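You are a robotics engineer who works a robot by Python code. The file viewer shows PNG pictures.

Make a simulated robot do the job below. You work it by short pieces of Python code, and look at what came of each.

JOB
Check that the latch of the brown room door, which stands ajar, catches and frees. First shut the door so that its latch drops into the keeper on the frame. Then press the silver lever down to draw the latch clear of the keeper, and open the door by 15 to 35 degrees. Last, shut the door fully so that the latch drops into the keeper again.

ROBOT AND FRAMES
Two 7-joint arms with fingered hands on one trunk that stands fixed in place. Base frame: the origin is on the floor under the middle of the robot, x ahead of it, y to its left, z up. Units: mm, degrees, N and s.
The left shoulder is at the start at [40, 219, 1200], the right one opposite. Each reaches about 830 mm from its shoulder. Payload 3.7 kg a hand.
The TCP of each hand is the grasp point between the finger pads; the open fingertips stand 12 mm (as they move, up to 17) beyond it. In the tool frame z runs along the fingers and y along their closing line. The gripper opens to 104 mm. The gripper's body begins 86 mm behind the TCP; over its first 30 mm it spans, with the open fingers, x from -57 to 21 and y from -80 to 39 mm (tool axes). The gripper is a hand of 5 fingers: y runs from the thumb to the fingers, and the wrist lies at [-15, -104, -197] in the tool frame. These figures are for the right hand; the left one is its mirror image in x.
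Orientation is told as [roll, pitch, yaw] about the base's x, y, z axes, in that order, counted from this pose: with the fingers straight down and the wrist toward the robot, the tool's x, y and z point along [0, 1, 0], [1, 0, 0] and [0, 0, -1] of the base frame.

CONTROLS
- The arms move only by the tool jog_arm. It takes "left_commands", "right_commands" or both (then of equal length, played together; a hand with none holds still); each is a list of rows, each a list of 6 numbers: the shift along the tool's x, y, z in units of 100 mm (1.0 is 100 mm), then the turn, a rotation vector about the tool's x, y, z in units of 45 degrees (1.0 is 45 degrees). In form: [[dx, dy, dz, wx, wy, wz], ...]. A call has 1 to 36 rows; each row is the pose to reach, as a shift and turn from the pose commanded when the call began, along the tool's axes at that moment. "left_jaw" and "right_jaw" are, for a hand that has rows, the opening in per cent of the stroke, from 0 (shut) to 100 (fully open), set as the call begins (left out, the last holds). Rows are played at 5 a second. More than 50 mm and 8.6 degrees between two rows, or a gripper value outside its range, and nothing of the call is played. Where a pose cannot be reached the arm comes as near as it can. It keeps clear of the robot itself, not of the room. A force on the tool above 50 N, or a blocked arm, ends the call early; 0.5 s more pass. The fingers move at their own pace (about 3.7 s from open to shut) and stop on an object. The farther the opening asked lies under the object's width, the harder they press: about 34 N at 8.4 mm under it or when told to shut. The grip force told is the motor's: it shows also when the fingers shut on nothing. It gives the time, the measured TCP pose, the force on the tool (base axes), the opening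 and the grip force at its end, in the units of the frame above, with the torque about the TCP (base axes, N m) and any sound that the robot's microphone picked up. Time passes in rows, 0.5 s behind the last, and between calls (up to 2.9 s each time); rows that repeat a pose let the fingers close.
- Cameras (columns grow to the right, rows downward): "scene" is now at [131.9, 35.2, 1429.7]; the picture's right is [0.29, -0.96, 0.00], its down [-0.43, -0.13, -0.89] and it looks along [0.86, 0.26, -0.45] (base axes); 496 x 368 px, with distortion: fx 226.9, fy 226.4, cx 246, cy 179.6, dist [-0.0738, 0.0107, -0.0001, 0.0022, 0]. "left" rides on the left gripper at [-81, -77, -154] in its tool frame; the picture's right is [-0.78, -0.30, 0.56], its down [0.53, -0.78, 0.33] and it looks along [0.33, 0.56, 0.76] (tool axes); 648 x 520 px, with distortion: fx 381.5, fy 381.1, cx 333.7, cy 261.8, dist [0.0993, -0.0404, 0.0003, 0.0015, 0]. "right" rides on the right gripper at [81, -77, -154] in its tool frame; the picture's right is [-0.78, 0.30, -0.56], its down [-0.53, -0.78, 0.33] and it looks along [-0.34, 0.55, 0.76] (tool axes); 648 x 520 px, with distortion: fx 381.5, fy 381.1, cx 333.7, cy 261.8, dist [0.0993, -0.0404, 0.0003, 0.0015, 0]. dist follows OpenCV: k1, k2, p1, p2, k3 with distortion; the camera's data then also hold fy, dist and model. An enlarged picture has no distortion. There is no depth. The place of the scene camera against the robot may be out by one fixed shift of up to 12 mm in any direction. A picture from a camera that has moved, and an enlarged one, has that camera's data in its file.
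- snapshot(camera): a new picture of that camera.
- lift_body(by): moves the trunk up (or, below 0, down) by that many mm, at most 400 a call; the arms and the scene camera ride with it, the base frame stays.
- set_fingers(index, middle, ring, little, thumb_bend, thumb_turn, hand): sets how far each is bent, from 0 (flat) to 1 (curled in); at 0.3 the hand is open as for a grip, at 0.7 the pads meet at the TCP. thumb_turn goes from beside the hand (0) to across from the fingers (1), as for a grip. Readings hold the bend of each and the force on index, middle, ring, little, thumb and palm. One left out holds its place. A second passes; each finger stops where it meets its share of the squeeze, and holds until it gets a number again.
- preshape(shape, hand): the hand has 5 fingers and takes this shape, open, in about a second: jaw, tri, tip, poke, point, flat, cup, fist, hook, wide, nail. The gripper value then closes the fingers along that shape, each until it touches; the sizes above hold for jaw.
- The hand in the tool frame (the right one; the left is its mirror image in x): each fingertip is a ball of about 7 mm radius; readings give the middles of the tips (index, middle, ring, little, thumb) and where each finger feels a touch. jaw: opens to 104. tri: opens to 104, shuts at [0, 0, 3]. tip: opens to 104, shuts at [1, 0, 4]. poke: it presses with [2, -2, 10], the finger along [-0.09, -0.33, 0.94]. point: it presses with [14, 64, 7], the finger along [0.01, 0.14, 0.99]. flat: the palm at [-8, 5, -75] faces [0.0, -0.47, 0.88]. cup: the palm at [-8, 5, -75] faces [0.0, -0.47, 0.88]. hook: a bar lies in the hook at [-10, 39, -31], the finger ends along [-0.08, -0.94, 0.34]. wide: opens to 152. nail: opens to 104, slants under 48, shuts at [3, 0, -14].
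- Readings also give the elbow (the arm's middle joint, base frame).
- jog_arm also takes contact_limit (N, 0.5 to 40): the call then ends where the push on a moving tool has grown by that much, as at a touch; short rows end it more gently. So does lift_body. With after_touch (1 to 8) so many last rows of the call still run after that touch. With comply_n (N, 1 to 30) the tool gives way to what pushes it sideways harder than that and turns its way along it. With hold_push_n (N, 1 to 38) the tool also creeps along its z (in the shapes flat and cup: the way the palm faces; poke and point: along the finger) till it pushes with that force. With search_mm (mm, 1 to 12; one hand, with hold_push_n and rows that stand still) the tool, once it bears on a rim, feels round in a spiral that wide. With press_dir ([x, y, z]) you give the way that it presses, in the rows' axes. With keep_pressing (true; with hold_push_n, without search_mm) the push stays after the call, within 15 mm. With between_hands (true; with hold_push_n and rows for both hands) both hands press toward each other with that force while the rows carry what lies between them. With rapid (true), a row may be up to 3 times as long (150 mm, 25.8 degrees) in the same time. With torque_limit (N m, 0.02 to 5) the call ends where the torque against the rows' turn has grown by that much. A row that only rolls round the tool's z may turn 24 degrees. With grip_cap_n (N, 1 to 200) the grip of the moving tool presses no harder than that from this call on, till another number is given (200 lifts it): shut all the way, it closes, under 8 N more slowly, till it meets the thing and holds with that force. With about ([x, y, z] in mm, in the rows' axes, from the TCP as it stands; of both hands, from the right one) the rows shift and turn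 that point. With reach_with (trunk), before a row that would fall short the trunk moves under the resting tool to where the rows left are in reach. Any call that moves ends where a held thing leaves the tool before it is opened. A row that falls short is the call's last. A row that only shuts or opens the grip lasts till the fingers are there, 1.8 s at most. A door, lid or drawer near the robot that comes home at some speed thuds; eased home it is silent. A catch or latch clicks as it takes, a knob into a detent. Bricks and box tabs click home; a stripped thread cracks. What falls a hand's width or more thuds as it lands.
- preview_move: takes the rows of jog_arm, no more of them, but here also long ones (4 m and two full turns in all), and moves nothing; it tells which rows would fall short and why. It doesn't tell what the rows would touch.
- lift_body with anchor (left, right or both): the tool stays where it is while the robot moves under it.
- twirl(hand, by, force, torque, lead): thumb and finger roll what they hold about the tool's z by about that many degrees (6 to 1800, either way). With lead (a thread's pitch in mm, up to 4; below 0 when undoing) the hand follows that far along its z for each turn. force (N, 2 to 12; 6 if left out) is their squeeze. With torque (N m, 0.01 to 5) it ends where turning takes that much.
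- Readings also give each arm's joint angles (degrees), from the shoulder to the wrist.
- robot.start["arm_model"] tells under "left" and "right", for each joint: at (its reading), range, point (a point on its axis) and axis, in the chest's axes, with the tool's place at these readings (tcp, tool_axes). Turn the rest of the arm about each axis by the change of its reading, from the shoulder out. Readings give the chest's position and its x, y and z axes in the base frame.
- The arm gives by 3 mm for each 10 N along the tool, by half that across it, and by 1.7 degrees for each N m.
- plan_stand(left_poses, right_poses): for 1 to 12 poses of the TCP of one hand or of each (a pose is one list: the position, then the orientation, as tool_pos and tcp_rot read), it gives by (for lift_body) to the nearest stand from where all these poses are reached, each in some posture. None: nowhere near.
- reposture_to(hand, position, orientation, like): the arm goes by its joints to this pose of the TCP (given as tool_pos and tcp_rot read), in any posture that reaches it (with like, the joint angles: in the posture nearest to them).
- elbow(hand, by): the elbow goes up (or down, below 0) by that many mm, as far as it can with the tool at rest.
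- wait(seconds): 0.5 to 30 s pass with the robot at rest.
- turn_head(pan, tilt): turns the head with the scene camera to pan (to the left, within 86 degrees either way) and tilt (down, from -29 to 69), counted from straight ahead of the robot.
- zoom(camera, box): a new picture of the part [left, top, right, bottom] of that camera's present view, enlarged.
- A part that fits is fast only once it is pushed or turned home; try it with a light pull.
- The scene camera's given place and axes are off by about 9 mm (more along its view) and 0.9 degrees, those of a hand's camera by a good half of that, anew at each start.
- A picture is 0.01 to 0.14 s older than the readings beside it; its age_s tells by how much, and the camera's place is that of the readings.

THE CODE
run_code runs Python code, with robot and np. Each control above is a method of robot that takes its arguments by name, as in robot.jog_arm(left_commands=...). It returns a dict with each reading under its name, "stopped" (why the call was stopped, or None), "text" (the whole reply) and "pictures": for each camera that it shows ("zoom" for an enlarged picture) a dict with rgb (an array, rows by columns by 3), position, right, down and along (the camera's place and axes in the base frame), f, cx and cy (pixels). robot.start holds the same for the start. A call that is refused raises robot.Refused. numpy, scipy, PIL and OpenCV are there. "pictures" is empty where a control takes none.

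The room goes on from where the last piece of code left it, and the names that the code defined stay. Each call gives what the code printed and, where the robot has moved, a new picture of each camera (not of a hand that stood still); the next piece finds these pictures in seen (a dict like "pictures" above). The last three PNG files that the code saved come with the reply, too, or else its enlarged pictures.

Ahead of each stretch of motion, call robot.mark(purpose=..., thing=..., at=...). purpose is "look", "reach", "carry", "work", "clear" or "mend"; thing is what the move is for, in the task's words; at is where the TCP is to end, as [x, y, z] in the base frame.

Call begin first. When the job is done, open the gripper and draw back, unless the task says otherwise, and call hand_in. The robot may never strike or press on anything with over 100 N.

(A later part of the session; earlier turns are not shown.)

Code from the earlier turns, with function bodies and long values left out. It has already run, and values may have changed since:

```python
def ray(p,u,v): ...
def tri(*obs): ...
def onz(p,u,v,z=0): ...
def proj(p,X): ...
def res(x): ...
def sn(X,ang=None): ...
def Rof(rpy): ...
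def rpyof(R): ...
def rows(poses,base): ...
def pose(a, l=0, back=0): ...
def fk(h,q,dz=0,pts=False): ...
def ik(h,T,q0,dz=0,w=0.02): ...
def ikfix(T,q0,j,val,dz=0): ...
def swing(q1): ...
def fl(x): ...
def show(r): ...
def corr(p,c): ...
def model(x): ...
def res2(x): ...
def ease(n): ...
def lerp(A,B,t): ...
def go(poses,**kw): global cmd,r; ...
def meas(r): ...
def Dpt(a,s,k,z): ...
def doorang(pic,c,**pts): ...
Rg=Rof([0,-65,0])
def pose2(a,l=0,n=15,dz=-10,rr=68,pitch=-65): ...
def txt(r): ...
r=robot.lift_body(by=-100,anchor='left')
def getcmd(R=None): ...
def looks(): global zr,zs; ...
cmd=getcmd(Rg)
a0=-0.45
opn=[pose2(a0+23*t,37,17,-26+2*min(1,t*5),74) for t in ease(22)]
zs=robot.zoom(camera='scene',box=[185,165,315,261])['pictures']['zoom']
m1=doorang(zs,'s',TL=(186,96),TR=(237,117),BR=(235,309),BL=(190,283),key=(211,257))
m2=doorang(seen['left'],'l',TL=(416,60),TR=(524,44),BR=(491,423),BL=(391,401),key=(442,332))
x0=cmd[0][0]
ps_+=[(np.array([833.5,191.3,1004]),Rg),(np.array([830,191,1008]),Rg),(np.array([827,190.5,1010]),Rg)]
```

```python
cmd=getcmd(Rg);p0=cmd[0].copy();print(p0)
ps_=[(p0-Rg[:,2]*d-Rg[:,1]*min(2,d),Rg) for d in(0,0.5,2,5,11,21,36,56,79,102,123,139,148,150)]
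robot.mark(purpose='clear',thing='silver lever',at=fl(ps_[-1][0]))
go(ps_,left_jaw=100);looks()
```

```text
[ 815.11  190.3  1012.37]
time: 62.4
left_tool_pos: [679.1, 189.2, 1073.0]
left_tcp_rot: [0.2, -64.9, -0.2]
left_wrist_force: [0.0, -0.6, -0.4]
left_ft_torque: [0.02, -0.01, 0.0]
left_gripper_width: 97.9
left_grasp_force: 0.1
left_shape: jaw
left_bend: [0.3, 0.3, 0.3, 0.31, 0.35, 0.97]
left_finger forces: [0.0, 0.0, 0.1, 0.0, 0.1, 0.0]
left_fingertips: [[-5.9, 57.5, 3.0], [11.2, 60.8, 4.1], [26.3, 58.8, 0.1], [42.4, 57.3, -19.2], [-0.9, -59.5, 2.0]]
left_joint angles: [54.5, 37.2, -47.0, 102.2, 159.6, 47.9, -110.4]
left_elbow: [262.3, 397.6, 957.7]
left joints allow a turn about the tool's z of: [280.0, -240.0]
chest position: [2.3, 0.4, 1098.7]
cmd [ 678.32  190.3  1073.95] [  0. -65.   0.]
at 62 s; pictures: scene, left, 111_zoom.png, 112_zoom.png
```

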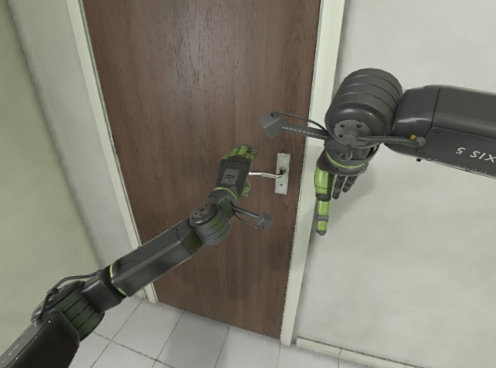

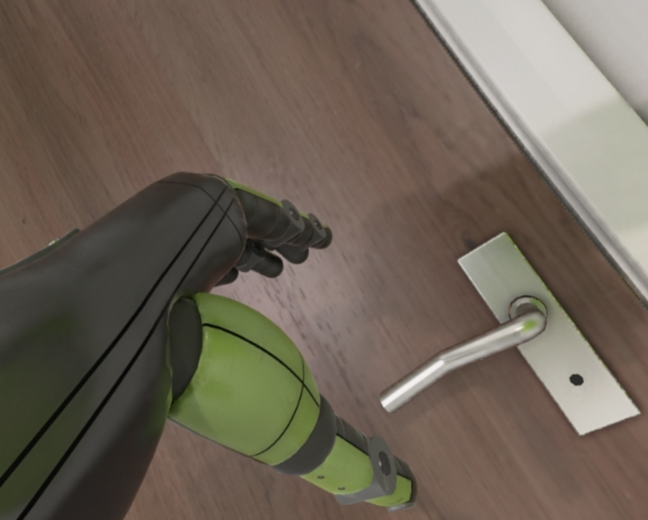

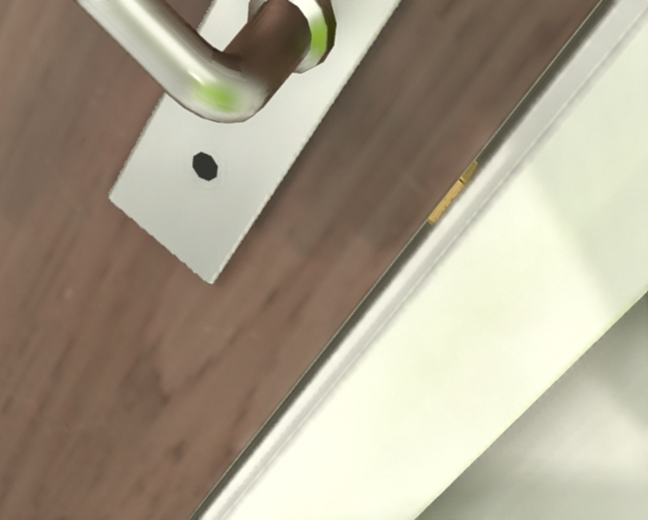

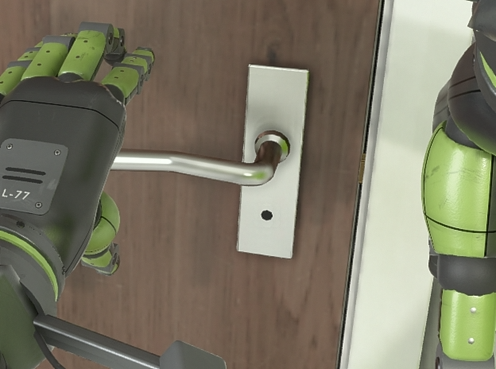

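Request:
hand_in()

```text
Handed in.
```

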